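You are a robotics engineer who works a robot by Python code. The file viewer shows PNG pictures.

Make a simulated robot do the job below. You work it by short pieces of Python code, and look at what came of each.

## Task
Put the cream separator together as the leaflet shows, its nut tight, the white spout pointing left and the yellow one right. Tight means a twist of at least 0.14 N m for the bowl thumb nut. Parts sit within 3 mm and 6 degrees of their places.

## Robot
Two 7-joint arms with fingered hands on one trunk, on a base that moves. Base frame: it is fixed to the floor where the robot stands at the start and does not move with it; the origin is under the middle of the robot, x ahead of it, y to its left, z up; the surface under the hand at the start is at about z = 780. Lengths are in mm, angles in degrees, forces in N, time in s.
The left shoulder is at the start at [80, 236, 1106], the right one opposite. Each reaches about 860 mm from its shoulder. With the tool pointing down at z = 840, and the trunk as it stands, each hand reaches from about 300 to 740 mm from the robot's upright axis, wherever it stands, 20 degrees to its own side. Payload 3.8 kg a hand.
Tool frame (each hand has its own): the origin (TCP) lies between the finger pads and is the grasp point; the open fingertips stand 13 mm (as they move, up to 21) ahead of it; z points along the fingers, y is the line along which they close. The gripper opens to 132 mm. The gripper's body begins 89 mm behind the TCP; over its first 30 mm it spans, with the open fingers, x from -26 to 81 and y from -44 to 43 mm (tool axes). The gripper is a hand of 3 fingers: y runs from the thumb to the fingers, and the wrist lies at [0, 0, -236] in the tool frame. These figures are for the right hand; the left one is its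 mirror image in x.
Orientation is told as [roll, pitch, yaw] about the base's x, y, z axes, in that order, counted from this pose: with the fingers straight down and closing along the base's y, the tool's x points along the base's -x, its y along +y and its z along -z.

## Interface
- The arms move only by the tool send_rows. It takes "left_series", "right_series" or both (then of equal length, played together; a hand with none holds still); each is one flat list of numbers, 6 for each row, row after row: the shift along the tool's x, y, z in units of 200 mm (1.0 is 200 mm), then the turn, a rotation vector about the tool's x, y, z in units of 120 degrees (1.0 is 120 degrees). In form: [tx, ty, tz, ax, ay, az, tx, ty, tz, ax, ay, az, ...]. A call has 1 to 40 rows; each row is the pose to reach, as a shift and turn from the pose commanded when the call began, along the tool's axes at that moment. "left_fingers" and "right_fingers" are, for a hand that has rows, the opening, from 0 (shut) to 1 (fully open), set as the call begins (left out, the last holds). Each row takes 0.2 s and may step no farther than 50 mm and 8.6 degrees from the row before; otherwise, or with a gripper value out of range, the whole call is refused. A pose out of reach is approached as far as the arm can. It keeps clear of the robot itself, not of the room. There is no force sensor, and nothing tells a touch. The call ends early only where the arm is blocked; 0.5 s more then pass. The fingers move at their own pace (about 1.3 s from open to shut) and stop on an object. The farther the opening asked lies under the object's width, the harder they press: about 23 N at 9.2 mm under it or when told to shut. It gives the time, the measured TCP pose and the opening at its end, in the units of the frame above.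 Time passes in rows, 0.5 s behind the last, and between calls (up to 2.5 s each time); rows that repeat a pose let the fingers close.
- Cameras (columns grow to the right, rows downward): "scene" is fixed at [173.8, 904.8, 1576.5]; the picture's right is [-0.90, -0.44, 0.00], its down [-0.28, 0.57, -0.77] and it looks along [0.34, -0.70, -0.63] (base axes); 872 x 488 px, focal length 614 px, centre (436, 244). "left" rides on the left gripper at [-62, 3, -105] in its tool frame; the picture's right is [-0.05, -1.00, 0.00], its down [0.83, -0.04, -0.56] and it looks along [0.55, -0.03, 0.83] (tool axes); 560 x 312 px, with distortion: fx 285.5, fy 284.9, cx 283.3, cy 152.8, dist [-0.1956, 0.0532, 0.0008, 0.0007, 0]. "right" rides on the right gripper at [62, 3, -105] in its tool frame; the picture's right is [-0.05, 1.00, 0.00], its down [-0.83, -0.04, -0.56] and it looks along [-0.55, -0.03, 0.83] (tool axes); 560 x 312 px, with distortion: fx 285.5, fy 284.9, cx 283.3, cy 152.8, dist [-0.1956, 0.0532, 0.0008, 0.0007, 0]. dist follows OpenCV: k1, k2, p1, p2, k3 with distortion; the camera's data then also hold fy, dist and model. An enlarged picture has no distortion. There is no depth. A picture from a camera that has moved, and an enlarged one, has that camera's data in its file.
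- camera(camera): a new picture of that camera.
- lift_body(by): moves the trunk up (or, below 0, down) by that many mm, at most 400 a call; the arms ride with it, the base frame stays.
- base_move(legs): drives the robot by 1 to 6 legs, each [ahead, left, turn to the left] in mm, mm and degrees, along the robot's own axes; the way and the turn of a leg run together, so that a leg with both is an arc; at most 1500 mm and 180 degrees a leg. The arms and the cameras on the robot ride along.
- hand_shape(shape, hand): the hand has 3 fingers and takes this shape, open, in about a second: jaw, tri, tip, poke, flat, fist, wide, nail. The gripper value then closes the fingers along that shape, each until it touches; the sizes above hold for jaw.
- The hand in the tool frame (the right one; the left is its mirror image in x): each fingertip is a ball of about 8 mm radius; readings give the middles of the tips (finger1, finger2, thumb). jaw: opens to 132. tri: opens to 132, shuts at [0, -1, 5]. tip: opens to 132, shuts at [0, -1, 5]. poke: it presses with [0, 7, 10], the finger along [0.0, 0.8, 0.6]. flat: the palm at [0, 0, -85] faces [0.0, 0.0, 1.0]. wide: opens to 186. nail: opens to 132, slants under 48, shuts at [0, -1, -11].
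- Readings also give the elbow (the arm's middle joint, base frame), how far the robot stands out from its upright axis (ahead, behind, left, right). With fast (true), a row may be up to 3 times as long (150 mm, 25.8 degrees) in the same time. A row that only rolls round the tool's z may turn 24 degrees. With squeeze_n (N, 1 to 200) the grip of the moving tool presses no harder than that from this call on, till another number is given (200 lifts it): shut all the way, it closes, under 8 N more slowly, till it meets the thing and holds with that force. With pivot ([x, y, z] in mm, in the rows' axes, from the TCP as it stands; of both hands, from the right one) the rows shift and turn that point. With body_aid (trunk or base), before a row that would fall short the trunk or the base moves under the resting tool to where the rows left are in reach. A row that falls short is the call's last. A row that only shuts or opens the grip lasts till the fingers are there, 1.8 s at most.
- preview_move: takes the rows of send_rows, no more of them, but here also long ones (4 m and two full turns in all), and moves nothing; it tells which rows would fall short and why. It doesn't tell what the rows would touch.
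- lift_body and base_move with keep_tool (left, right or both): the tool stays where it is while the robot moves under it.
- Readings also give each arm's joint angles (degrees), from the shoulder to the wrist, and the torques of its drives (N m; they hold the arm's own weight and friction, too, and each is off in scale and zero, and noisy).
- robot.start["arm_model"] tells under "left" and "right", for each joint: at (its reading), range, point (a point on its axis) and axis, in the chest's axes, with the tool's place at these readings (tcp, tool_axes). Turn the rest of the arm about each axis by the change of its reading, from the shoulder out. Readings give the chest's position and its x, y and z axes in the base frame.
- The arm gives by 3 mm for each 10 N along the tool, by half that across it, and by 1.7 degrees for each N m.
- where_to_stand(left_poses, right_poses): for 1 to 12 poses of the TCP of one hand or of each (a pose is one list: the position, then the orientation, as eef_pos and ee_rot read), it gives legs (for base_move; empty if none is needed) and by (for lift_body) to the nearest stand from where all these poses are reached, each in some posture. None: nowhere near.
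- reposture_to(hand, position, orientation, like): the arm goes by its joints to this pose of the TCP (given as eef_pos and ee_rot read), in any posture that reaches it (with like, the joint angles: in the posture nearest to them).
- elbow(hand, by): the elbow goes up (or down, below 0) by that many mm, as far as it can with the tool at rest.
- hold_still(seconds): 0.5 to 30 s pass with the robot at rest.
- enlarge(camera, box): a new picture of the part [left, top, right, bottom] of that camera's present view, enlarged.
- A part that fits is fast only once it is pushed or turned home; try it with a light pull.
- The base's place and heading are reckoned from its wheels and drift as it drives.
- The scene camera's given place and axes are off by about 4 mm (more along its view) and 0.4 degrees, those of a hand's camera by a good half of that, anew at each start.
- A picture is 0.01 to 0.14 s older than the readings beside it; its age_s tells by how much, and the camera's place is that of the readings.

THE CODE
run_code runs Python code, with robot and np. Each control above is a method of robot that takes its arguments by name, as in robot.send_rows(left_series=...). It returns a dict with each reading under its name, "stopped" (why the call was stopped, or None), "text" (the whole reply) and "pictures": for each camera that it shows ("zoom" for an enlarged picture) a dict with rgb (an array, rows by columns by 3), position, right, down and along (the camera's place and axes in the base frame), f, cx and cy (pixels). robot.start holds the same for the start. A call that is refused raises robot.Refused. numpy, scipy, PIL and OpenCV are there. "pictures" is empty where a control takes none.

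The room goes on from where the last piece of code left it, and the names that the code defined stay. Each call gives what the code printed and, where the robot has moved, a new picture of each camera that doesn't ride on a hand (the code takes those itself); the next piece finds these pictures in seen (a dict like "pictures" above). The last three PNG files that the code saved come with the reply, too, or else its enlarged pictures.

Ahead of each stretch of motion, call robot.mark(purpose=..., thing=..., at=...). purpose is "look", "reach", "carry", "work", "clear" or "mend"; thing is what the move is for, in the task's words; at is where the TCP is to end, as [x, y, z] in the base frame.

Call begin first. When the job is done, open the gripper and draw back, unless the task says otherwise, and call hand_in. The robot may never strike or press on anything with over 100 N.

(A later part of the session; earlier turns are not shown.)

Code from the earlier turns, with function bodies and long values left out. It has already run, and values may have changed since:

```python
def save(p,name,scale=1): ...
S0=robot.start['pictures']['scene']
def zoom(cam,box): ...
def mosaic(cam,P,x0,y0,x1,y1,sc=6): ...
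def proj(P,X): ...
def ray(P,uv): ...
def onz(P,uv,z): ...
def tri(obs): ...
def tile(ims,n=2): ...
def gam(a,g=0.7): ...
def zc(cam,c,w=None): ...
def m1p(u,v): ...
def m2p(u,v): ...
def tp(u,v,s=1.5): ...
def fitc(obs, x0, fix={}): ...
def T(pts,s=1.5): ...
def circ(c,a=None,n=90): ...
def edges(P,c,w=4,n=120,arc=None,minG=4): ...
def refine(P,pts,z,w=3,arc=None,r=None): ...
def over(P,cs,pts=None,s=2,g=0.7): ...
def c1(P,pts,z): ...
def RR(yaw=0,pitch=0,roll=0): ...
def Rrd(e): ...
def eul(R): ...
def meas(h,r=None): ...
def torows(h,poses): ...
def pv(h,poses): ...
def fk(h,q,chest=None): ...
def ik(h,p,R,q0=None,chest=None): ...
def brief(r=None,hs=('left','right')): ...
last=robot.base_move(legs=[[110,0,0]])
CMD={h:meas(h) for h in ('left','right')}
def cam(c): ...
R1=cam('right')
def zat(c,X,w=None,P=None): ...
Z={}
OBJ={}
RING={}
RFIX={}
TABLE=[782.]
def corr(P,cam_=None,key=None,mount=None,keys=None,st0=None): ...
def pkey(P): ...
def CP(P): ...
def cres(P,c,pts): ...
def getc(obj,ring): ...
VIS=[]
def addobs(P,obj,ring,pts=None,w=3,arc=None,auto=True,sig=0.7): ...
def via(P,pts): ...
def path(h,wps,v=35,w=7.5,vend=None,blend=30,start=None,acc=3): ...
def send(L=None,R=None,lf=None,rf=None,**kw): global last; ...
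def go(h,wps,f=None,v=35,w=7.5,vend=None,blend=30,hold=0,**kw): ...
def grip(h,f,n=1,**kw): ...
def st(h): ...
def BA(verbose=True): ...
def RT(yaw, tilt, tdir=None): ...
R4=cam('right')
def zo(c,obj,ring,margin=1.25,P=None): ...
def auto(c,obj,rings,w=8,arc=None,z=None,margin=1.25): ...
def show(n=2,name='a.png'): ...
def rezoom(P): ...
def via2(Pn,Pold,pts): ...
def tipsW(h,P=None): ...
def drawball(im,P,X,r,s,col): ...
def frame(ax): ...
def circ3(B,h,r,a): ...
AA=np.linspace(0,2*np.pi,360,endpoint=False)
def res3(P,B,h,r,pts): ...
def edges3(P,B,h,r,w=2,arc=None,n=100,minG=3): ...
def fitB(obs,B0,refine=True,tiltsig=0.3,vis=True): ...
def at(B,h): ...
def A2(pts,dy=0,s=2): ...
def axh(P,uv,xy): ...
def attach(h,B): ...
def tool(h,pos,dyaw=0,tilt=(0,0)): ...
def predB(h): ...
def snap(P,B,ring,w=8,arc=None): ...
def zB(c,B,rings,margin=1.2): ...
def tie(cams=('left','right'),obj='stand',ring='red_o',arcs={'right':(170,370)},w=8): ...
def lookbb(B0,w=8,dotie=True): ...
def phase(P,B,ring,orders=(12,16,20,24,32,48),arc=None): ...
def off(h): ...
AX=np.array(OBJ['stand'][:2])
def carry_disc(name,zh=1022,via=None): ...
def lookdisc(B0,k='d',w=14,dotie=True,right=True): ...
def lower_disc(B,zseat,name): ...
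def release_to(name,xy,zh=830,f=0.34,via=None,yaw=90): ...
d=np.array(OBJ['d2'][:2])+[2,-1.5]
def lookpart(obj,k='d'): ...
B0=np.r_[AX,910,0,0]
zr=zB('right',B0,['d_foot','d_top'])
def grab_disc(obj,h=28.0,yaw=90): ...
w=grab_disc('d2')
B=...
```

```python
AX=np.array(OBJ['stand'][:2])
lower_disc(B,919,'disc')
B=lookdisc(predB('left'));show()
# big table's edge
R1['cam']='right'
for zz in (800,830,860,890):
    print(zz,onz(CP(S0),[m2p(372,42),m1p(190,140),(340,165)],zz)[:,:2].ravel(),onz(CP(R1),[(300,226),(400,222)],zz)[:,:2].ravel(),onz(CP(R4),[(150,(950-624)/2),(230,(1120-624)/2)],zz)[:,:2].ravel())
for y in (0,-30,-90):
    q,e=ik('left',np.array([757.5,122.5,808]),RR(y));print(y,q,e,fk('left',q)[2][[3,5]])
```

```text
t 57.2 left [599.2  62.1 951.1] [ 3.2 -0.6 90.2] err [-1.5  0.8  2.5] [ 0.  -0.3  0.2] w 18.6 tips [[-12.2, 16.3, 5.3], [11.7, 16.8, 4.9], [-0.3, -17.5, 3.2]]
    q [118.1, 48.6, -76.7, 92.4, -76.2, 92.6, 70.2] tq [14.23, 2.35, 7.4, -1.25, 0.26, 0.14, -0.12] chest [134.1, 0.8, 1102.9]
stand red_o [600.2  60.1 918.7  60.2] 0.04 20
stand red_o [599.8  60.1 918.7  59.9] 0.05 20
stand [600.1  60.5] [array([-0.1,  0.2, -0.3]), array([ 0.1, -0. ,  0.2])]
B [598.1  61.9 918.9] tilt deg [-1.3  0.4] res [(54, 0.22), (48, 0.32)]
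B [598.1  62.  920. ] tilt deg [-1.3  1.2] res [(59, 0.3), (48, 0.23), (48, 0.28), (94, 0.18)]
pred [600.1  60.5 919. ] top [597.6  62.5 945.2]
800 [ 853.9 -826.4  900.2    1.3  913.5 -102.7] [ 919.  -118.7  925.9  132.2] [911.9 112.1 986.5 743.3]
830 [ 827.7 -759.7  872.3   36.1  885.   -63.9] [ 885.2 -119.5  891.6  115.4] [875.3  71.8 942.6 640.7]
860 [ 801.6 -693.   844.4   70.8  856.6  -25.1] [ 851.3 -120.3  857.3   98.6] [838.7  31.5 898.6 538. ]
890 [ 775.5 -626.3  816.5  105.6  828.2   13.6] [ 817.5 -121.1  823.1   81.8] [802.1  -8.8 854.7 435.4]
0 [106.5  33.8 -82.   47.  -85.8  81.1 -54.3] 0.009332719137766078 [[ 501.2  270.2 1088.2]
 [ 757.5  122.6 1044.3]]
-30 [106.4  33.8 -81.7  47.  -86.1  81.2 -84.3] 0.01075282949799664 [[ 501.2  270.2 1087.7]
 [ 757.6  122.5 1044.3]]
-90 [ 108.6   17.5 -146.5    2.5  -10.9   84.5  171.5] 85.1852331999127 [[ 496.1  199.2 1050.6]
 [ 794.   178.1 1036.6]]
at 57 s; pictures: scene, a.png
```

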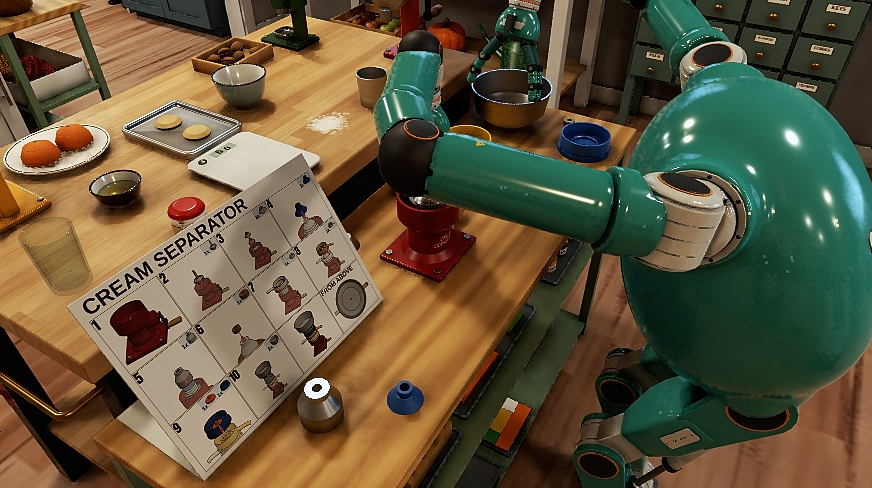

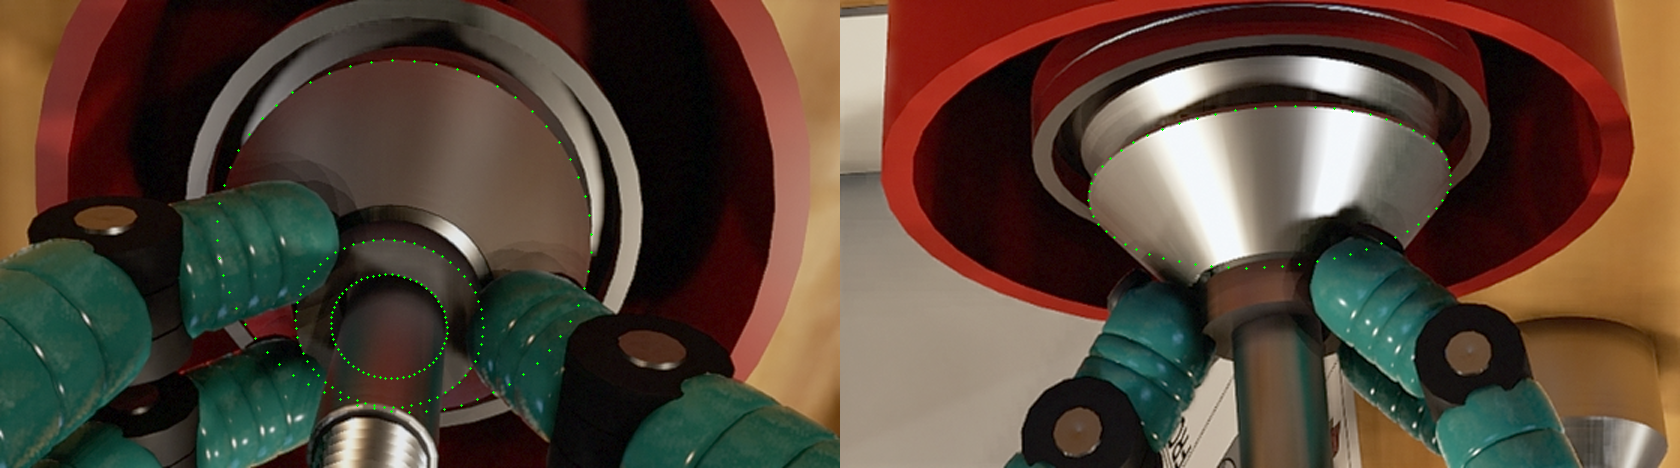

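```python
p,R=CMD['left'];d=np.array(OBJ['d3'][:2])+[0,-1]
robot.mark(purpose='clear',thing='disc',at=[601,60,1015])
send(L=[(p+[0.5,-0.5,1],R),(p+[1,-1,2],R)],lf=0.32)
robot.mark(purpose='reach',thing='disc',at=[d[0],d[1],808])
ps=path('left',[((601.5,60,1030),RR(90)),((700,85,1015),RR(10)),((d[0]-5,d[1]-8,930),RR(-45)),((*d,870),RR(-50)),((*d,832),RR(-50))],v=36,w=8,blend=25,vend=5)
t=pv('left',ps);print(t)
if t.startswith('every'):
    send(L=ps);st('left');print(last['left_elbow'])
    save(gam(cam('left')),'b.png',2)
    lookpart('d3');show()
```

```text
every row is in reach
left fingertips at the last pose, as now bent (base frame): [[784.0, 129.0, 827.0], [769.0, 148.0, 827.0], [735.0, 104.0, 828.0]]
t 63.9 left [755.9 123.5 830.6] [  0.2   0.1 -50. ] err [-1.3  2.1 -1.4] [ 0.2 -0.1 -0. ] w 42.8 tips [[-12.6, 28.4, 5.0], [11.0, 28.5, 5.2], [0.0, -29.9, 4.0]]
    q [105.8, 34.8, -74.6, 49.0, -91.3, 86.1, -103.3] tq [18.59, 3.94, 7.06, 0.07, 0.04, -0.12, -0.05] chest [134.1, 0.9, 1102.9]
[500.2, 276.8, 1089.1]
d3 d_foot [756.2 124.7 779.3  29.2] 0.05 20
d3 d_hole [756.2 124.6 803.9   7.8] 0.03 20
mount scene -0.68 -2.35 0.64 -0.45 -0.06 -0.01 | sd 1.41 1.33 1.47 0.05 0.07 0.06
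mount left -0.75 -0.05 6.18 0.03 -0.00 -0.03 | sd 0.36 0.67 0.93 0.05 0.05 0.07
mount right -1.76 2.89 3.40 -0.07 -0.12 0.00 | sd 0.54 0.89 0.85 0.04 0.06 0.05
table 778.4 sd 1.1
 obj d3 757.17 123.17 | sd 0.39 0.46
 key left 601.80 124.10 1055.20 : -0.01 0.21 -0.29 0.01 -0.00 -0.00
 key right 539.00 -299.60 1102.90 : 0.16 0.00 0.19 0.00 0.00 -0.01
 key left 798.70 77.60 936.20 : 0.48 -1.07 -0.24 -0.02 -0.01 0.00
bad: [('left', 'bd', 'bd_foot', 2.6), ('scene', 'ch', 'ch_foot', 2.1)]
off [-0.2  0.7 -1. ]
at 64 s; pictures: scene, b.png, a.png
```

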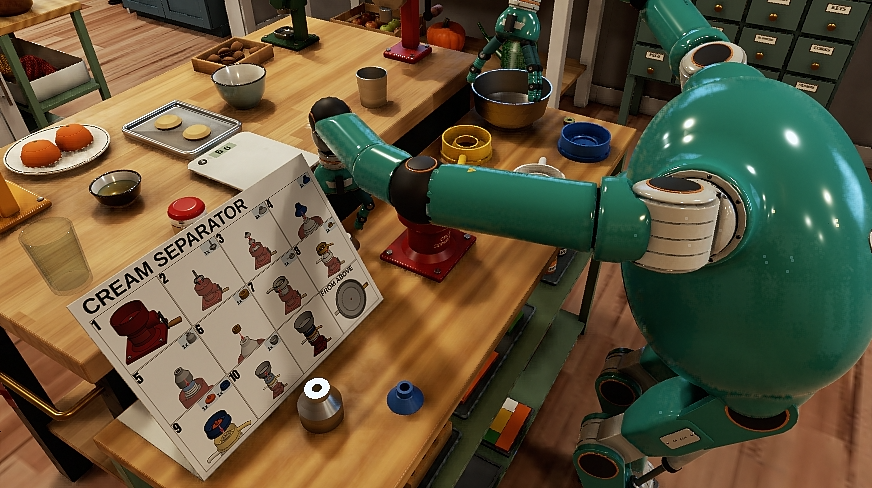

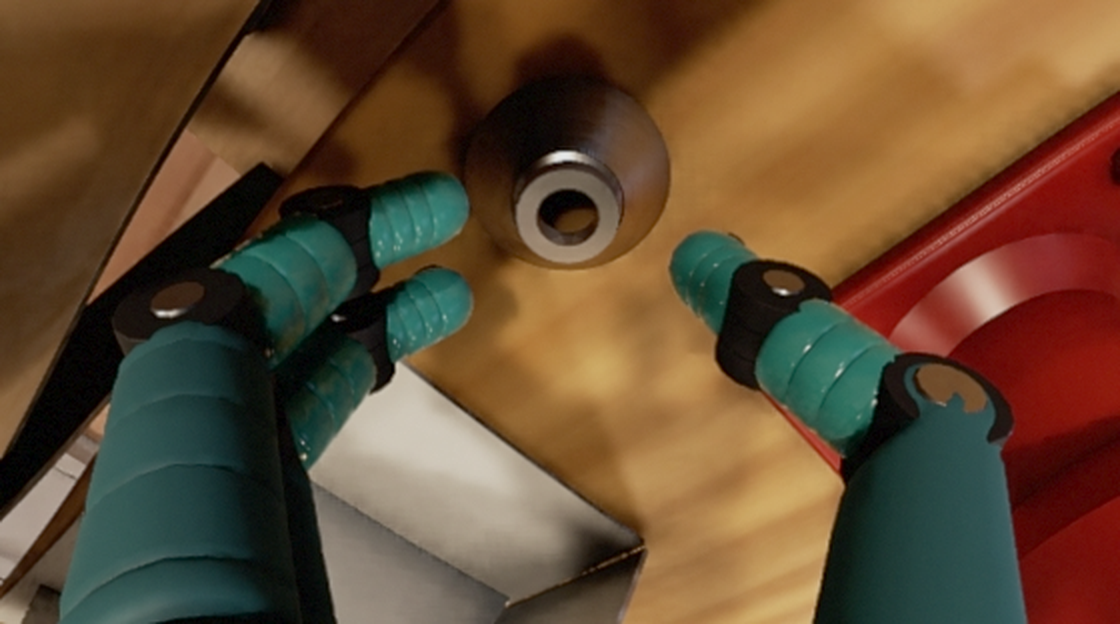

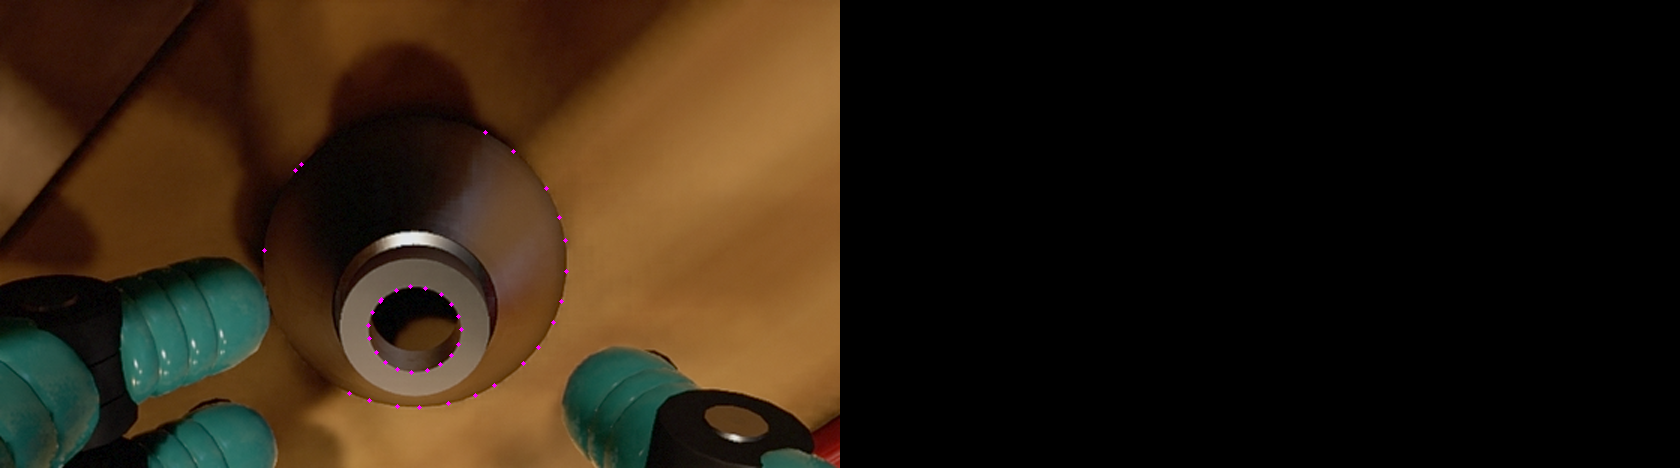

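```python
w=grab_disc('d3',yaw=-50)
if 15<w<24:
    robot.mark(purpose='carry',thing='disc',at=[600,59,1022])
    p0=CMD['left'][0]
    go('left',[((p0[0],p0[1],880),RR(-50)),((p0[0]-10,p0[1]-10,950),RR(-45)),((690,85,1034),RR(-15)),((600,59,1034),RR(10)),((600,59,1022),RR(10))],v=34,blend=25,vend=5)
    B=lookdisc(np.r_[CMD['left'][0]+[-0.5,3,-30],0,0]);show()
```

```text
t 67.0 left [755.8 121.8 808.7] [  0.3   0.  -50. ] err [-0.5  0.2  1.3] [ 0.2 -0.2 -0. ] w 20.3 tips [[-12.3, 19.0, 5.7], [12.0, 20.4, 5.3], [0.3, -17.0, 4.0]]
    q [103.9, 33.9, -75.1, 48.3, -92.1, 83.9, -103.5] tq [17.62, 4.26, 6.36, 0.34, 0.11, 0.01, 0.0] chest [134.0, 0.9, 1102.9]
t 70.9 left [ 599.8   60.  1021.2] [ 0.  -0.1  9.8] err [-0.2  1.  -0.8] [ 0.  -0.1 -0.2] w 18.9 tips [[-12.3, 19.0, 5.7], [12.5, 18.0, 5.1], [0.0, -16.3, 3.7]]
    q [122.3, 49.0, -69.3, 91.1, -75.3, 100.1, -8.9] tq [14.96, 3.45, 8.24, -1.14, 0.01, -0.17, -0.14] chest [134.5, 0.3, 1100.1]
stand red_o [599.4  61.4 918.5  59.9] 0.08 20
stand red_o [599.8  60.5 918.5  59.9] 0.07 20
stand [600.   61.1] [array([ 0.5, -0.3,  0.3]), array([0.1, 0.1, 0.2])]
B [600.4  60.9 991.9] tilt deg [-1.9  3.5] res [(63, 0.38), (100, 0.2)]
B [600.6  60.8 992.1] tilt deg [-2.2  3.7] res [(68, 0.48), (100, 0.25), (80, 0.09), (84, 0.15)]
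pred [599.5  62.  992. ] top [ 599.6   62.4 1017.3]
at 71 s; pictures: scene, a.png
```

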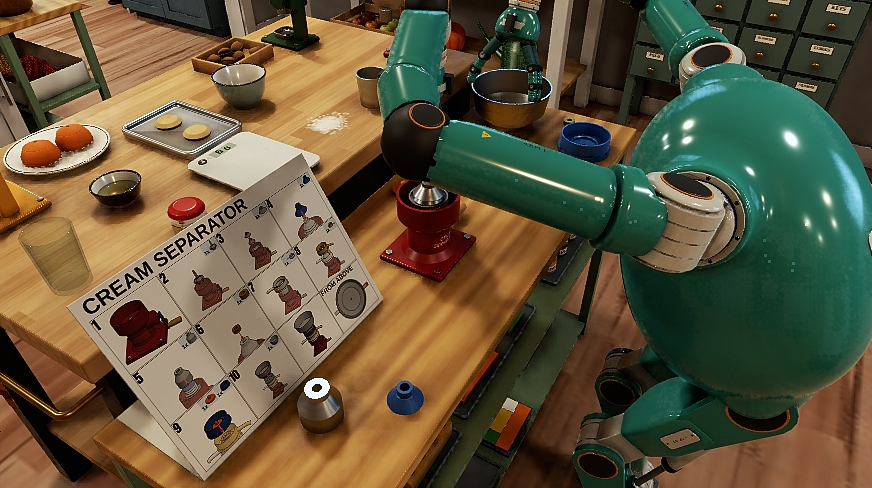

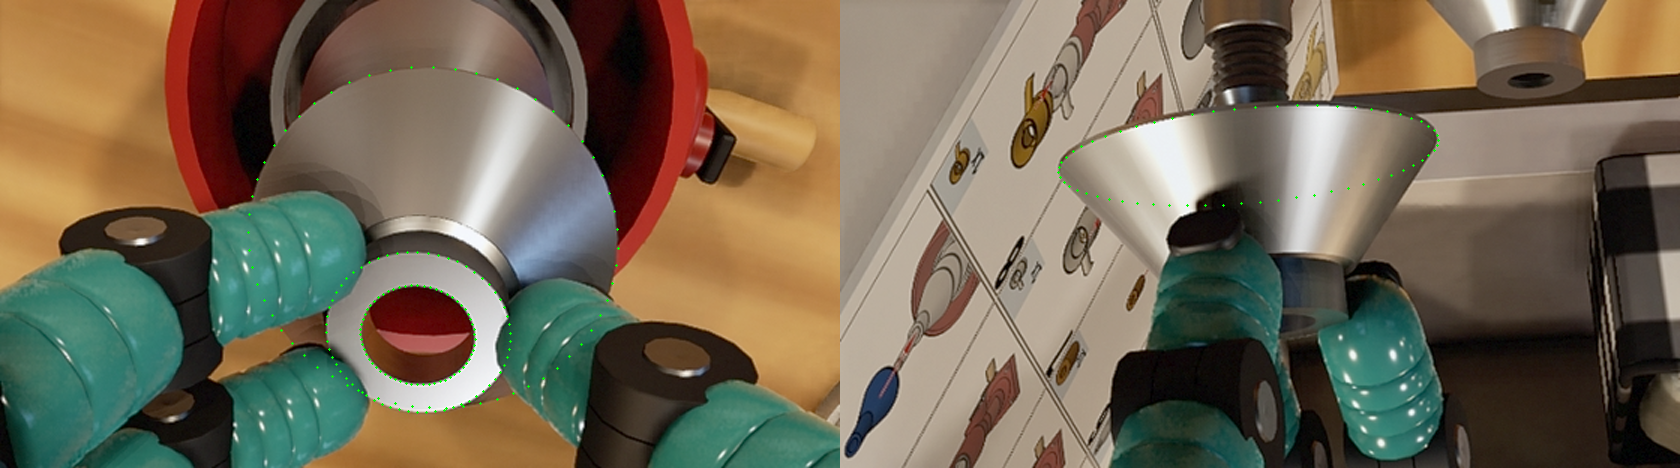

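```python
AX=np.array(OBJ['stand'][:2])
lower_disc(B,929,'disc')
B=lookdisc(predB('left'));show()
```

```text
t 73.3 left [600.4  59.  958.8] [3.8 1.4 9.8] err [-0.2  1.6  0.1] [-0.2 -0.2 -0.2] w 18.9 tips [[-12.3, 19.0, 5.7], [12.5, 18.0, 5.1], [0.0, -16.3, 3.7]]
    q [117.7, 46.0, -73.0, 91.3, -79.2, 98.1, -8.4] tq [15.64, 3.24, 8.41, -1.07, -0.04, -0.03, -0.12] chest [134.5, 0.3, 1100.1]
stand red_o [599.8  61.3 918.4  60. ] 0.07 20
stand red_o [600.   61.2 918.4  60.1] 0.05 20
stand [600.   61.1] [array([ 0.2, -0.2,  0. ]), array([ 0.3,  0.2, -0. ])]
B [600.1  62.4 929.1] tilt deg [ 0.1 -0.1] res [(68, 0.34), (72, 0.24)]
B [600.2  62.4 929.5] tilt deg [0. 0.] res [(68, 0.48), (68, 0.31), (59, 0.26), (99, 0.2)]
pred [600.   61.1 929. ] top [600.3  62.4 954.8]
at 73 s; pictures: scene, a.png
```

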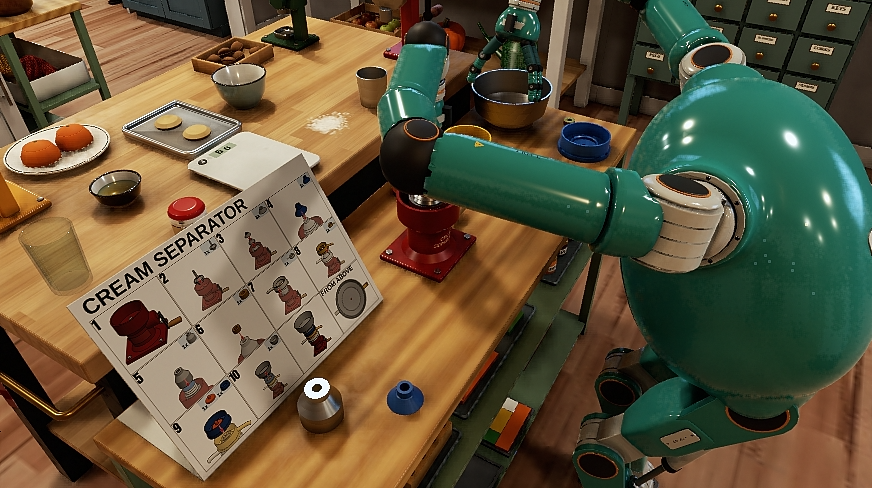

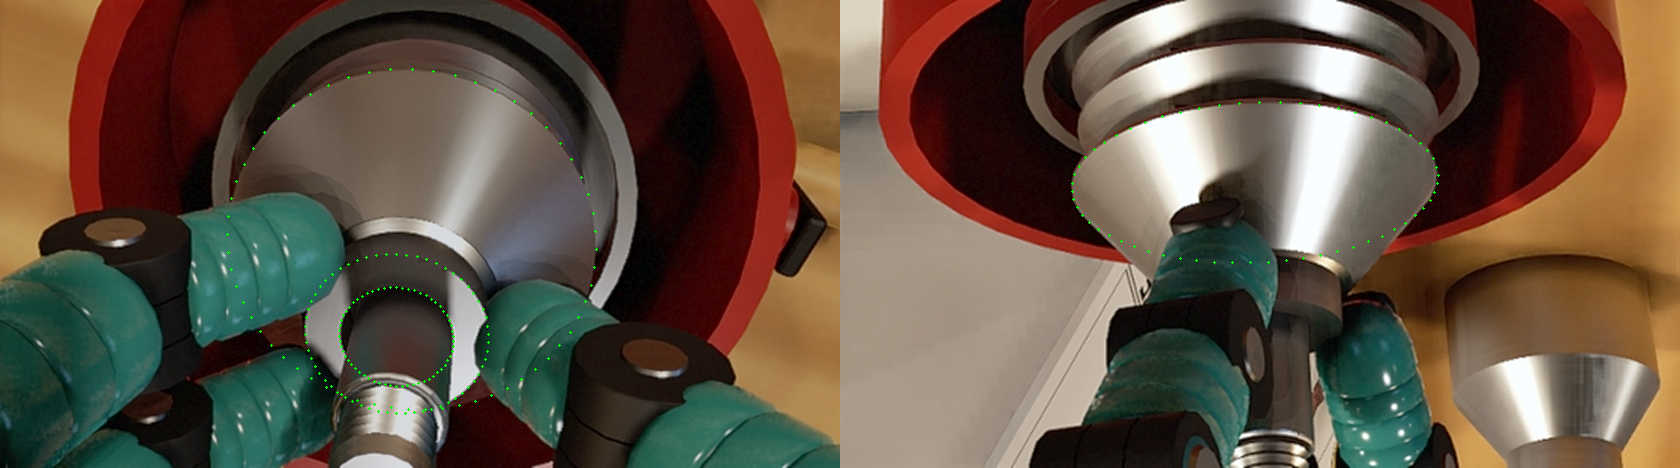

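```python
p,R=CMD['left'];d=np.array(OBJ['bd'][:2])+[1.5,-1.5]
robot.mark(purpose='clear',thing='disc',at=[601,60,1015])
send(L=[(p+[0,-0.5,1],R),(p+[0,-0.5,2],R)],lf=0.34)
robot.mark(purpose='reach',thing='blue top disc',at=[d[0],d[1],810])
go('left',[((600,60,1030),RR(10)),((530,240,985),RR(40)),((*d,890),RR(60)),((*d,838),RR(60))],v=38,blend=30,vend=6)
lookpart('bd','bd');show()
```

```text
t 78.4 left [473.8 400.  840. ] [ 0.1  0.1 59.8] err [-0.7  1.1  2. ] [-0.   0.1 -0.2] w 44.9 tips [[-11.7, 29.9, 4.7], [11.7, 30.8, 4.9], [-0.2, -31.1, 3.4]]
    q [84.7, 108.3, -76.5, 124.8, -84.8, 67.9, 7.2] tq [5.95, 5.99, 7.57, -0.34, 0.03, -0.14, -0.1] chest [132.9, -0.1, 1103.6]
bd bd_foot [474.2 400.2 778.5  29.1] 0.06 20
bd bd_hole [474.4 400.5 809.7   7.7] 0.03 20
mount scene -1.21 -2.29 0.74 -0.45 -0.04 0.01 | sd 1.34 1.32 1.40 0.05 0.06 0.06
mount left -0.73 -0.12 6.19 0.04 -0.01 0.01 | sd 0.33 0.65 0.93 0.04 0.05 0.06
mount right -1.59 2.87 3.57 -0.07 -0.14 0.02 | sd 0.51 0.88 0.83 0.04 0.05 0.05
table 778.3 sd 1.1
 obj bd 473.30 400.35 | sd 0.48 0.46
 key left 665.20 66.30 1062.20 : 0.19 -0.18 0.03 -0.00 -0.00 0.00
 key right 539.00 -299.60 1102.80 : 0.26 0.20 -0.00 0.00 -0.01 -0.01
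 key left 503.60 455.40 943.50 : -0.93 0.02 0.17 0.02 -0.01 -0.00
bad: [('left', 'bd', 'bd_foot', 2.8), ('scene', 'ch', 'ch_foot', 2.1)]
off [-0.2  1.3  0.7]
at 78 s; pictures: scene, a.png
```

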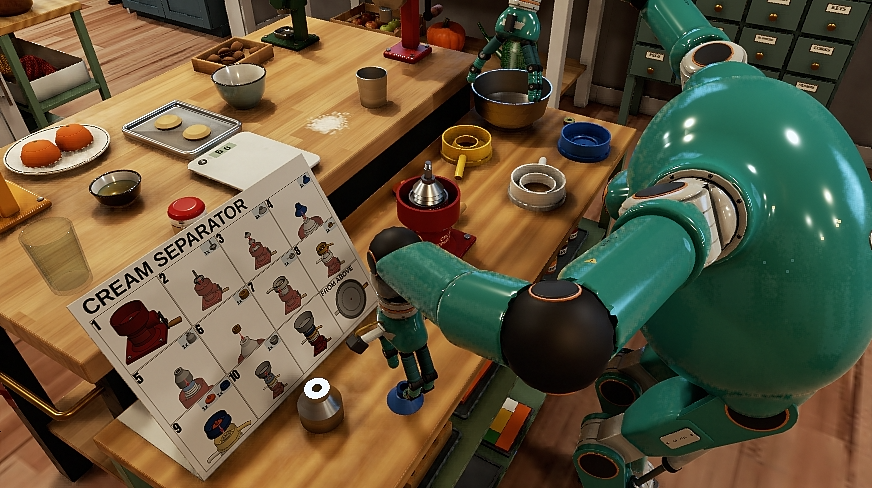

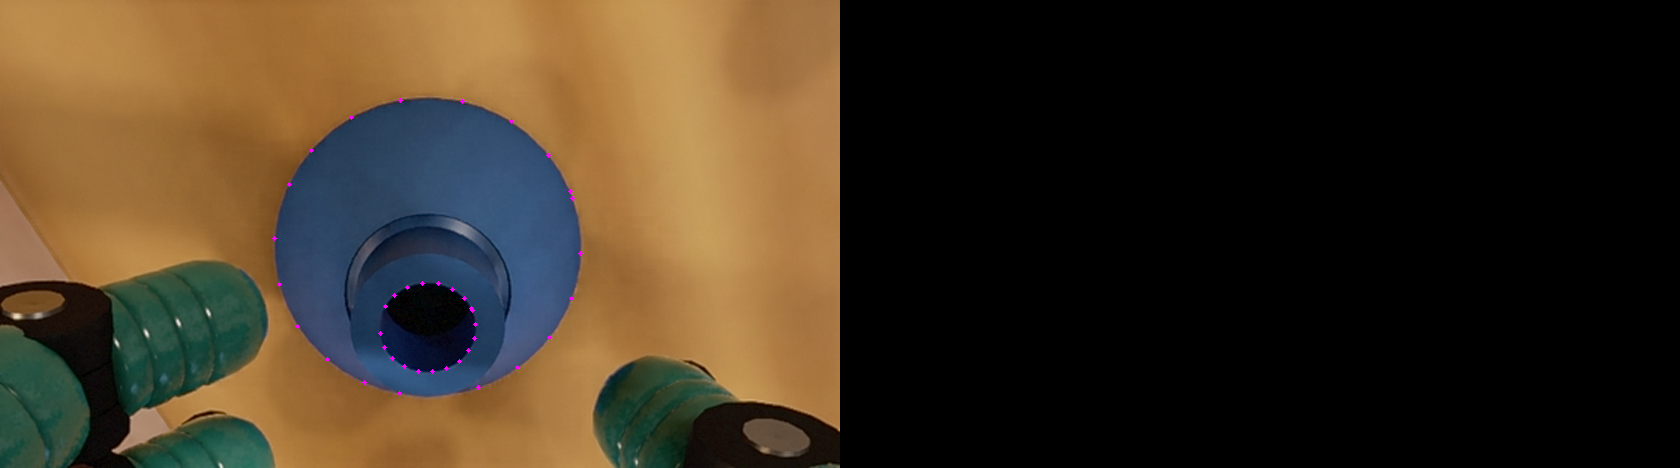

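```python
w=grab_disc('bd',h=30.5,yaw=60)
if 15<w<24:
    robot.mark(purpose='carry',thing='blue top disc',at=[601.5,60.5,1025])
    p0=CMD['left'][0]
    go('left',[((p0[0],p0[1],880),RR(60)),((540,220,1036),RR(60)),((601.5,60.5,1036),RR(60)),((601.5,60.5,1025),RR(60))],v=36,blend=30,vend=5)
    B=lookdisc(np.r_[CMD['left'][0]+[-1,1,-31],0,0],'bd');show()
```

```text
t 81.8 left [473.1 397.7 808.7] [ 0.1  0.1 59.8] err [-1.6 -0.6  0.5] [-0.   0.1 -0.2] w 19.8 tips [[-11.3, 20.1, 5.9], [12.0, 18.1, 5.1], [-0.2, -16.8, 3.5]]
    q [81.4, 105.8, -78.2, 124.2, -88.9, 64.0, 8.9] tq [5.97, 6.0, 7.02, -0.79, 0.11, 0.09, -0.08] chest [132.9, -0.2, 1103.6]
t 86.0 left [ 600.8   60.9 1025.3] [ 0.1  0.1 59.8] err [-0.7  0.4  0.3] [-0.   0.1 -0.2] w 18.6 tips [[-13.0, 19.1, 3.8], [11.6, 15.6, 5.1], [-0.2, -16.8, 3.5]]
    q [124.3, 49.7, -71.6, 90.4, -73.5, 99.2, 40.0] tq [15.42, 3.1, 8.43, -1.28, 0.18, -0.11, -0.12] chest [135.1, 0.2, 1098.5]
stand red_o [600.3  61.5 918.4  60.1] 0.07 20
stand red_o [600.1  60.8 918.4  60. ] 0.07 20
stand [600.1  61.1] [array([-0.2, -0.4, -0.3]), array([0.2, 0. , 0.2])]
B [601.9  64.9 994.4] tilt deg [-3.  -0.3] res [(60, 0.33), (100, 0.21)]
B [601.7  65.  994.6] tilt deg [-2.7 -0.3] res [(72, 0.42), (100, 0.04), (99, 0.23), (87, 0.32)]
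pred [600.5  61.5 994. ] top [ 600.3   64.8 1025.8]
at 86 s; pictures: scene, a.png
```

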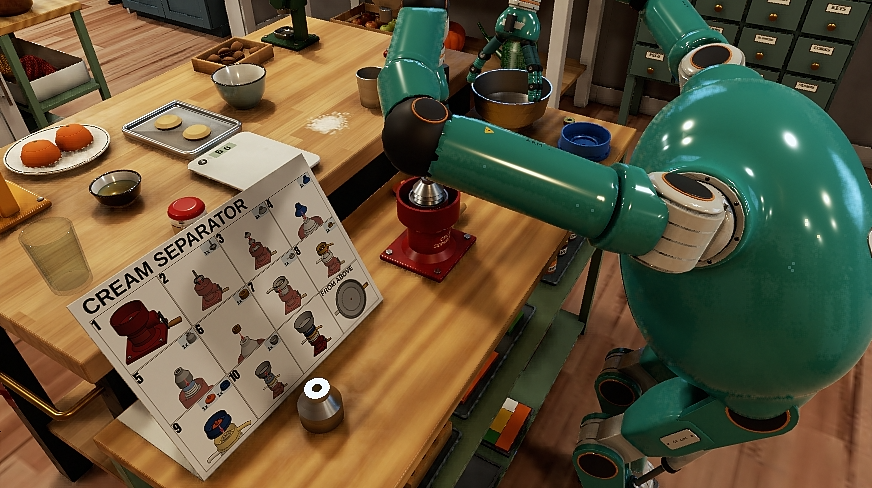

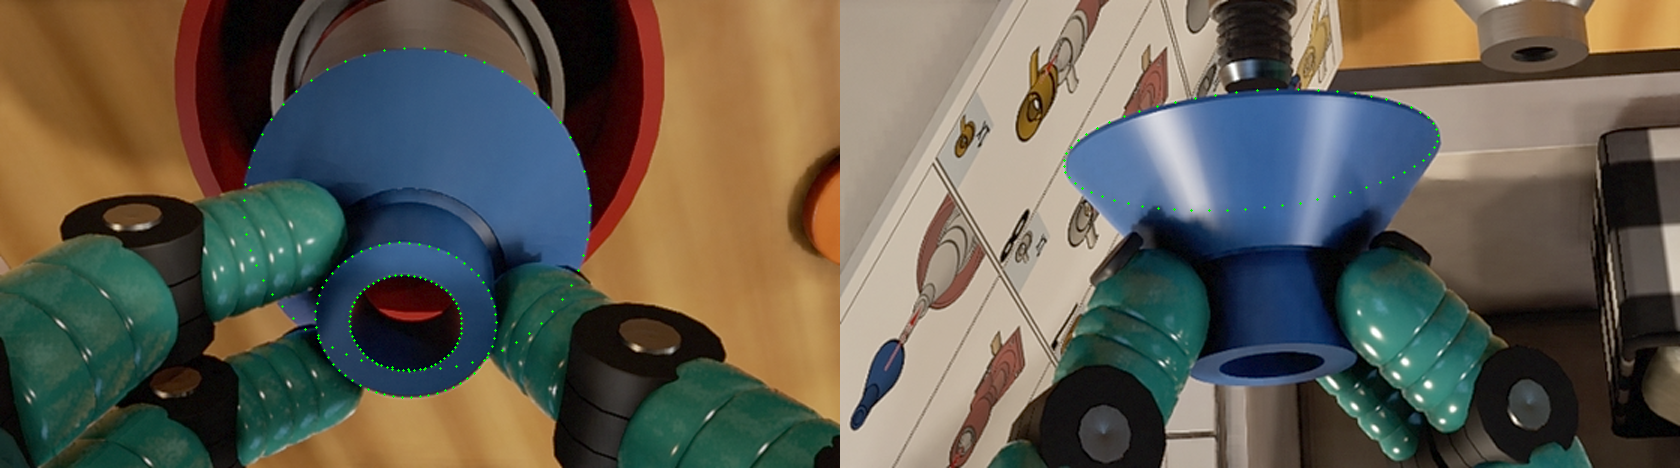

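```python
AX=np.array(OBJ['stand'][:2])
lower_disc(B,938.5,'blue top disc')
B=lookdisc(predB('left'),'bd');show()
```

```text
t 88.2 left [601.6  56.9 969.1] [ 2.2  1.5 60.1] err [0.3 0.1 0.2] [ 0.1 -0.   0.1] w 18.6 tips [[-13.0, 19.1, 3.8], [11.6, 15.6, 5.1], [-0.2, -16.8, 3.5]]
    q [119.0, 48.3, -73.4, 91.7, -76.0, 95.2, 40.6] tq [15.66, 2.89, 8.89, -0.77, 0.15, -0.14, -0.07] chest [135.2, 0.3, 1098.4]
stand red_o [599.9  60.3 918.4  60.3] 0.08 20
stand red_o [599.8  60.7 918.4  59.9] 0.07 20
stand [600.1  61.1] [array([ 0.1,  0.5, -0.5]), array([ 0.2, -0.1,  0.3])]
B [599.9  61.1 940.4] tilt deg [-0.7 -2.6] res [(65, 0.51), (46, 0.59)]
B [599.8  61.  940.2] tilt deg [-0.5 -2.6] res [(64, 0.47), (42, 0.48), (26, 0.77), (73, 0.68)]
pred [600.1  61.1 938.5] top [599.5  59.6 971.3]
at 88 s; pictures: scene, a.png
```

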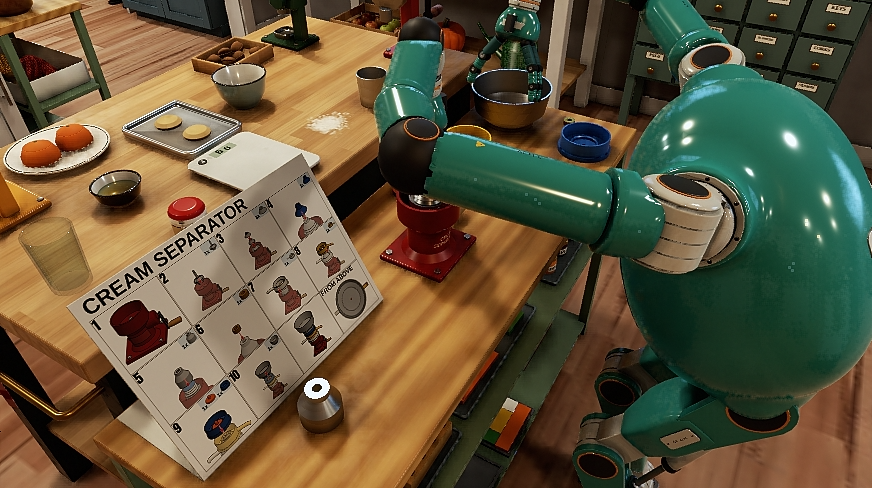

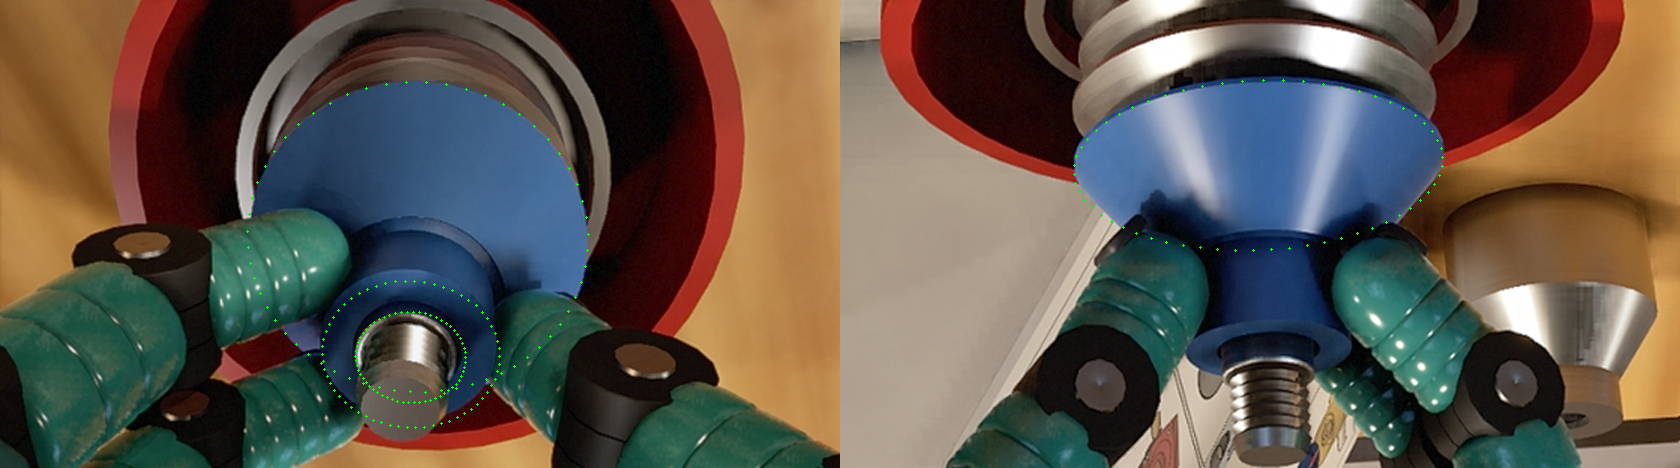

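```python
RING['hood_sh']=[36,33.5];RING['hood_hole']=[65,8];RING['hood_nk']=[55,18]
zs=zo('scene','hood','hood_foot',1.6);zs=zat('scene',(574.5,480,812))
P=Z['s_d2']
addobs(P,'hood','hood_sh',[(181,365),(200,425),(250,454),(310,462),(380,440),(435,385),(450,330),(440,285),(200,305)],auto=False)
addobs(P,'hood','hood_hole',[(268,267),(300,240),(332,265),(300,292)],w=2)
addobs(P,'hood','hood_nk',[(235,325),(265,350),(305,357),(350,340),(378,300)],auto=False)
RFIX['hood_nk']=(18,0.2)
BA(['hood','hood_sh','hood_hole','hood_top','hood_foot','hood_nk'])
save(over(CP(zs),[getc('hood',r) for r in ('hood_sh','hood_hole','hood_top','hood_foot','hood_nk')],s=1.5),'a.png')
```

```text
hood hood_hole [574.6 479.9 843.4   7.7] 0.05 20
mount scene -1.20 -2.37 0.62 -0.45 -0.04 0.01 | sd 1.32 1.31 1.38 0.05 0.06 0.05
mount left -0.74 -0.13 6.18 0.04 -0.01 0.01 | sd 0.33 0.65 0.92 0.04 0.05 0.06
mount right -1.60 2.92 3.48 -0.07 -0.14 0.02 | sd 0.51 0.88 0.82 0.04 0.05 0.05
table 778.4 sd 1.1
 obj hood 574.80 479.72 | sd 0.75 0.77
 ring hood_foot 0.00 33.66 | sd 0.30 0.48
 ring hood_hole 64.67 7.73 | sd 0.98 0.07
 ring hood_nk 52.84 18.00 | sd 1.05 0.14
 ring hood_sh 32.27 33.34 | sd 1.02 0.11
 ring hood_top 64.67 18.08 | sd 0.98 0.07
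 key right 539.00 -299.60 1102.80 : 0.18 0.02 0.21 0.01 -0.01 -0.01
 key left 633.70 113.10 1073.00 : 0.07 0.54 -0.50 0.01 -0.00 -0.00
 key right 539.10 -299.50 1102.70 : 0.15 -0.07 0.26 0.00 -0.00 -0.01
bad: [('left', 'bd', 'bd_foot', 2.8), ('scene', 'ch', 'ch_foot', 2.1), ('scene', 'hood', 'hood_sh', 1.9)]
at 88 s; pictures: a.png
```

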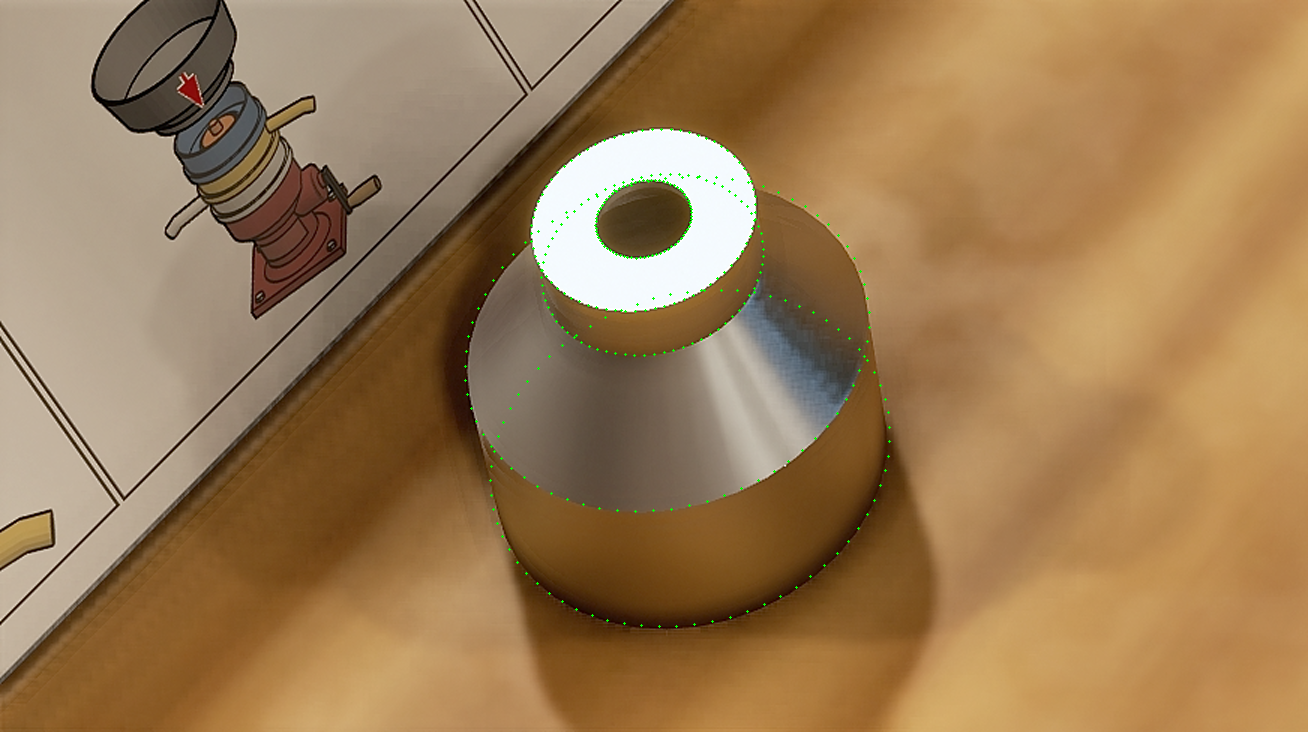

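```python
p,R=CMD['left'];d=np.array(OBJ['hood'][:2])+[0.5,-1]
robot.mark(purpose='clear',thing='blue top disc',at=[601,60,1015])
send(L=[(p+[0,0,1],R),(p+[0,0,2],R)],lf=0.34)
robot.mark(purpose='reach',thing='bowl hood',at=[d[0],d[1],809])
go('left',[((600,60,1030),RR(60)),((555,230,1000),RR(55)),((d[0]-8,d[1]-15,915),RR(45)),((*d,890),RR(45)),((*d,862),RR(45))],f=0.68,v=38,blend=30,vend=6)
z=zo('left','hood','hood_sh',1.4)
auto('left','hood',['hood_top','hood_hole','hood_sh'],w=12,z=z)
auto('right','stand','red_o',arc=(170,370));BA(['hood','hood_sh','hood_top']);print(off('left'))
B0=np.r_[AX,939,0,0];zr=zB('right',B0,['bd_foot','bd_top','bb_top'][:2],1.8)
fitB([snap(zr,B0,'bd_foot',3,(170,370)),snap(zr,B0,'bd_top',3)],B0,tiltsig=0.02);show()
```

```text
t 93.3 left [575.4 478.3 863.3] [ 0.   0.3 45.1] err [ 0.1 -0.4  1.3] [-0.2  0.2  0.1] w 87.2 tips [[-11.6, 53.6, 5.3], [12.0, 52.3, 5.6], [0.5, -53.8, 5.4]]
    q [87.6, 98.0, -73.9, 94.1, -79.1, 76.8, -28.1] tq [9.26, 7.01, 8.43, -1.16, 0.03, -0.14, -0.1] chest [133.3, 0.5, 1104.4]
hood hood_top [574.2 479.8 843.   18.3] 0.04 20
hood hood_hole [574.2 479.8 843.    7.8] 0.02 20
hood hood_sh [574.6 480.2 810.6  33.2] 0.06 20
stand red_o [600.1  61.2 918.5  60.1] 0.06 20
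mount scene -1.56 -2.66 0.52 -0.46 -0.02 -0.00 | sd 1.29 1.30 1.31 0.05 0.06 0.05
mount left -0.71 -0.18 6.21 0.03 -0.02 0.01 | sd 0.33 0.65 0.92 0.04 0.05 0.06
mount right -1.59 2.90 3.49 -0.07 -0.14 0.03 | sd 0.50 0.88 0.82 0.04 0.05 0.05
table 778.4 sd 1.1
 obj hood 574.47 480.17 | sd 0.55 0.55
 ring hood_sh 32.71 33.20 | sd 0.67 0.09
 ring hood_top 65.41 18.09 | sd 0.64 0.06
 key right 539.10 -299.50 1102.70 : 0.15 -0.07 0.26 0.00 -0.01 -0.01
 key left 617.50 525.70 967.20 : -0.18 -0.14 -0.50 -0.01 0.02 -0.00
 key right 539.10 -299.50 1102.80 : 0.19 0.15 0.05 0.00 -0.01 -0.01
bad: [('left', 'bd', 'bd_foot', 2.8), ('scene', 'ch', 'ch_foot', 2.1), ('scene', 'hood', 'hood_sh', 2.1)]
[ 0.3  0.9 -0.3]
B [597.3  51.3 942.8] tilt deg [0.8 0.7] res [(86, 0.32), (50, 0.52)]
at 93 s; pictures: scene, a.png
```

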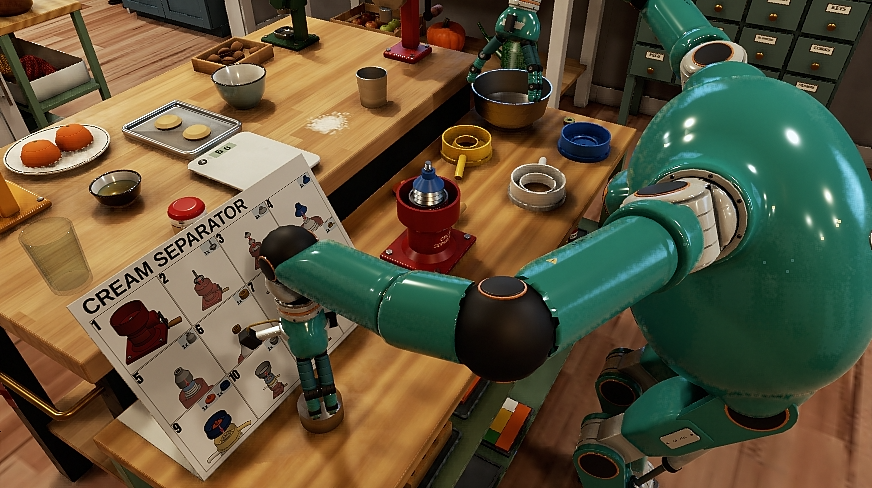

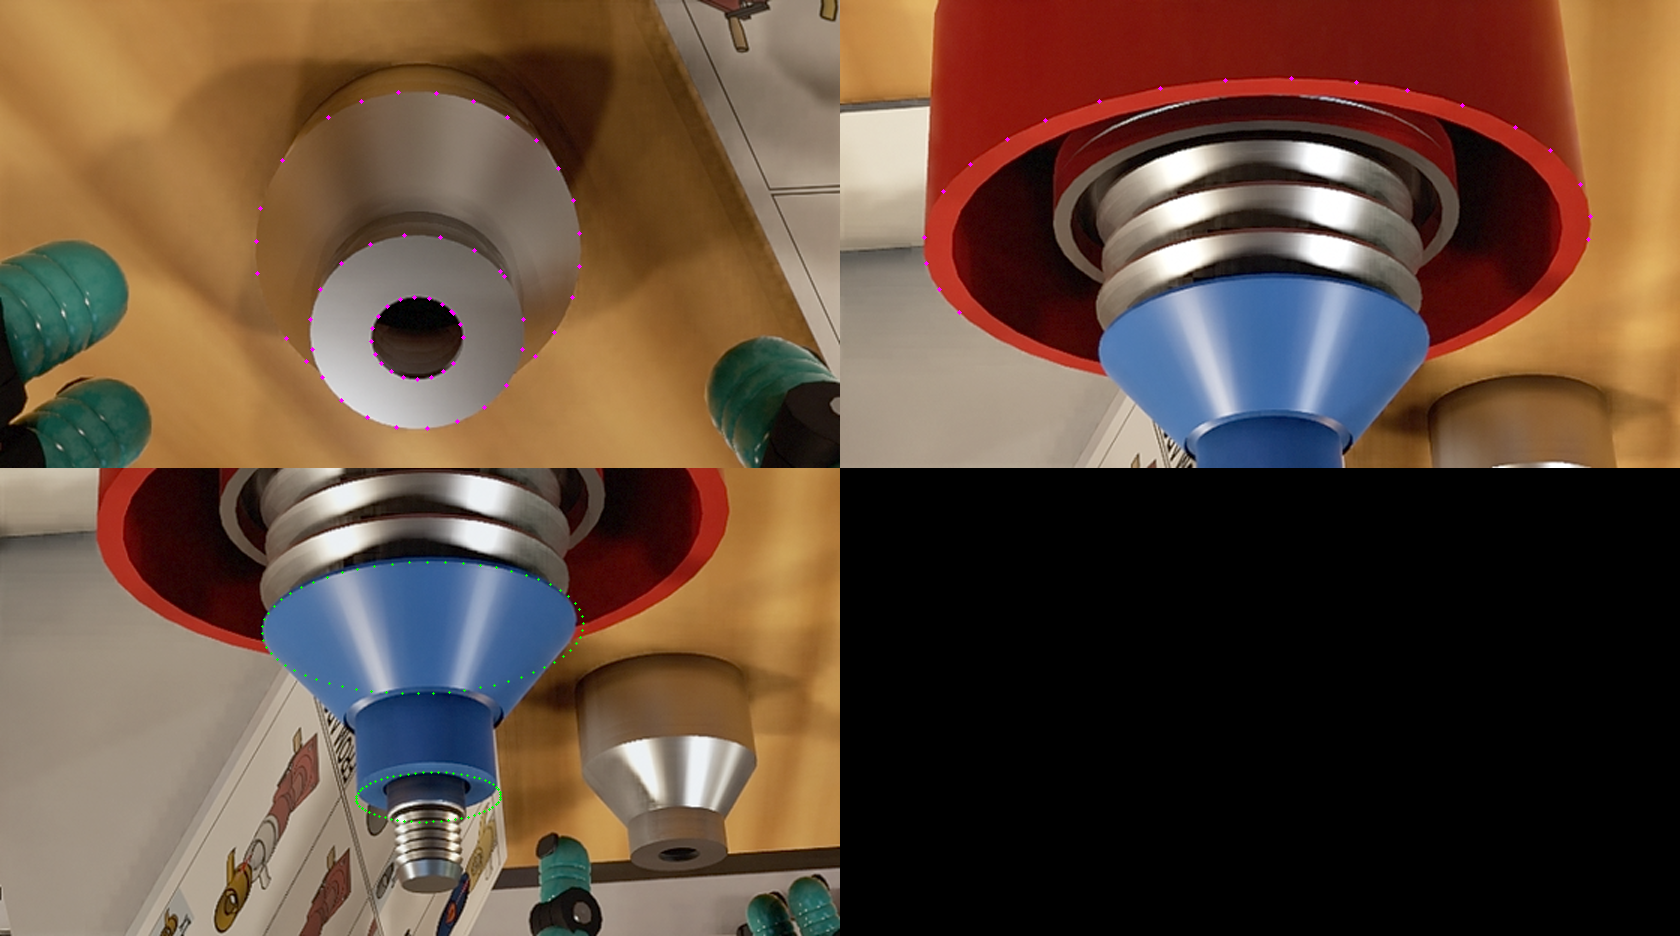

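```python
o=off('left');g=np.array([*OBJ['hood'][:2],TABLE[0]+30])-0.4*RR(45)[:,1]-o
send(L=path('left',[(g,RR(45))],v=18,vend=3))
grip('left',0.0,squeeze_n=12)
w=last['left_gripper_width']
if 55<w<70:
    robot.mark(purpose='carry',thing='bowl hood',at=[600.5,60,1022])
    p0=CMD['left'][0]
    go('left',[((p0[0]-3,p0[1]-3,880),RR(45)),((555,230,1036),RR(55)),((600.5,60,1036),RR(60)),((600.5,60,1012),RR(60))],v=36,blend=28,vend=4)
    def lookhood(B0,w=12):
        tie()
        zl=zB('left',B0,['hood_sh','hood_top'],1.25);zr=zB('right',B0,['hood_foot','hood_top'])
        B=fitB([snap(zl,B0,'hood_sh',w),snap(zl,B0,'hood_top',w),snap(zl,B0,'hood_hole',w)],B0,vis=False,tiltsig=0.1)
        B=fitB([snap(zl,B,'hood_sh',1),snap(zl,B,'hood_top',1),snap(zl,B,'hood_hole',1),snap(zr,B,'hood_sh',5,(170,370)),snap(zr,B,'hood_top',5)],B)
        VIS.append(over(CP(zr),[],proj(CP(zr),circ3(B,*RING['hood_foot'],AA[::10])),s=1.5))
        print('pred',B0[:3],'top',at(B,65.4));return B
    B=lookhood(np.r_[CMD['left'][0]+[-0.5,1,-30.5],0,0]);show()
```

```text
t 97.1 left [573.8 478.6 808.6] [-0.1  0.2 45.1] err [-0.7 -0.4 -0.1] [-0.2  0.1  0.1] w 58.1 tips [[-12.3, 36.1, 4.8], [11.7, 35.2, 4.9], [-0.3, -40.5, 4.4]]
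    q [82.4, 95.3, -75.7, 93.5, -81.3, 69.8, -27.5] tq [9.29, 7.23, 8.33, -1.42, 0.04, -0.11, -0.08] chest [133.3, 0.5, 1104.4]
t 101.6 left [ 600.9   60.9 1012.8] [-0.1  0.  60.1] err [0.4 0.9 0.8] [-0.  -0.1  0.1] w 58.0 tips [[-12.4, 34.9, 4.4], [11.7, 34.3, 5.5], [-0.3, -40.5, 4.4]]
    q [121.7, 49.2, -71.1, 91.6, -75.4, 98.3, 40.9] tq [15.75, 2.84, 8.58, -1.16, 0.08, -0.13, -0.09] chest [134.9, 0.2, 1102.8]
stand red_o [599.8  60.8 918.4  59.8] 0.04 20
stand red_o [600.   61.2 918.4  60. ] 0.05 20
stand [600.1  61.1] [array([0.3, 0.4, 0.4]), array([0.2, 0.1, 0.1])]
B [603.   60.5 982.2] tilt deg [-0.2 -0.1] res [(72, 0.6), (93, 0.13), (100, 0.23)]
B [603.2  60.7 982.5] tilt deg [-0.4 -0.2] res [(64, 0.77), (94, 0.27), (100, 0.24), (79, 0.51), (96, 0.49)]
pred [600.   61.  981.5] top [ 602.8   60.5 1047.9]
at 102 s; pictures: scene, a.png
```

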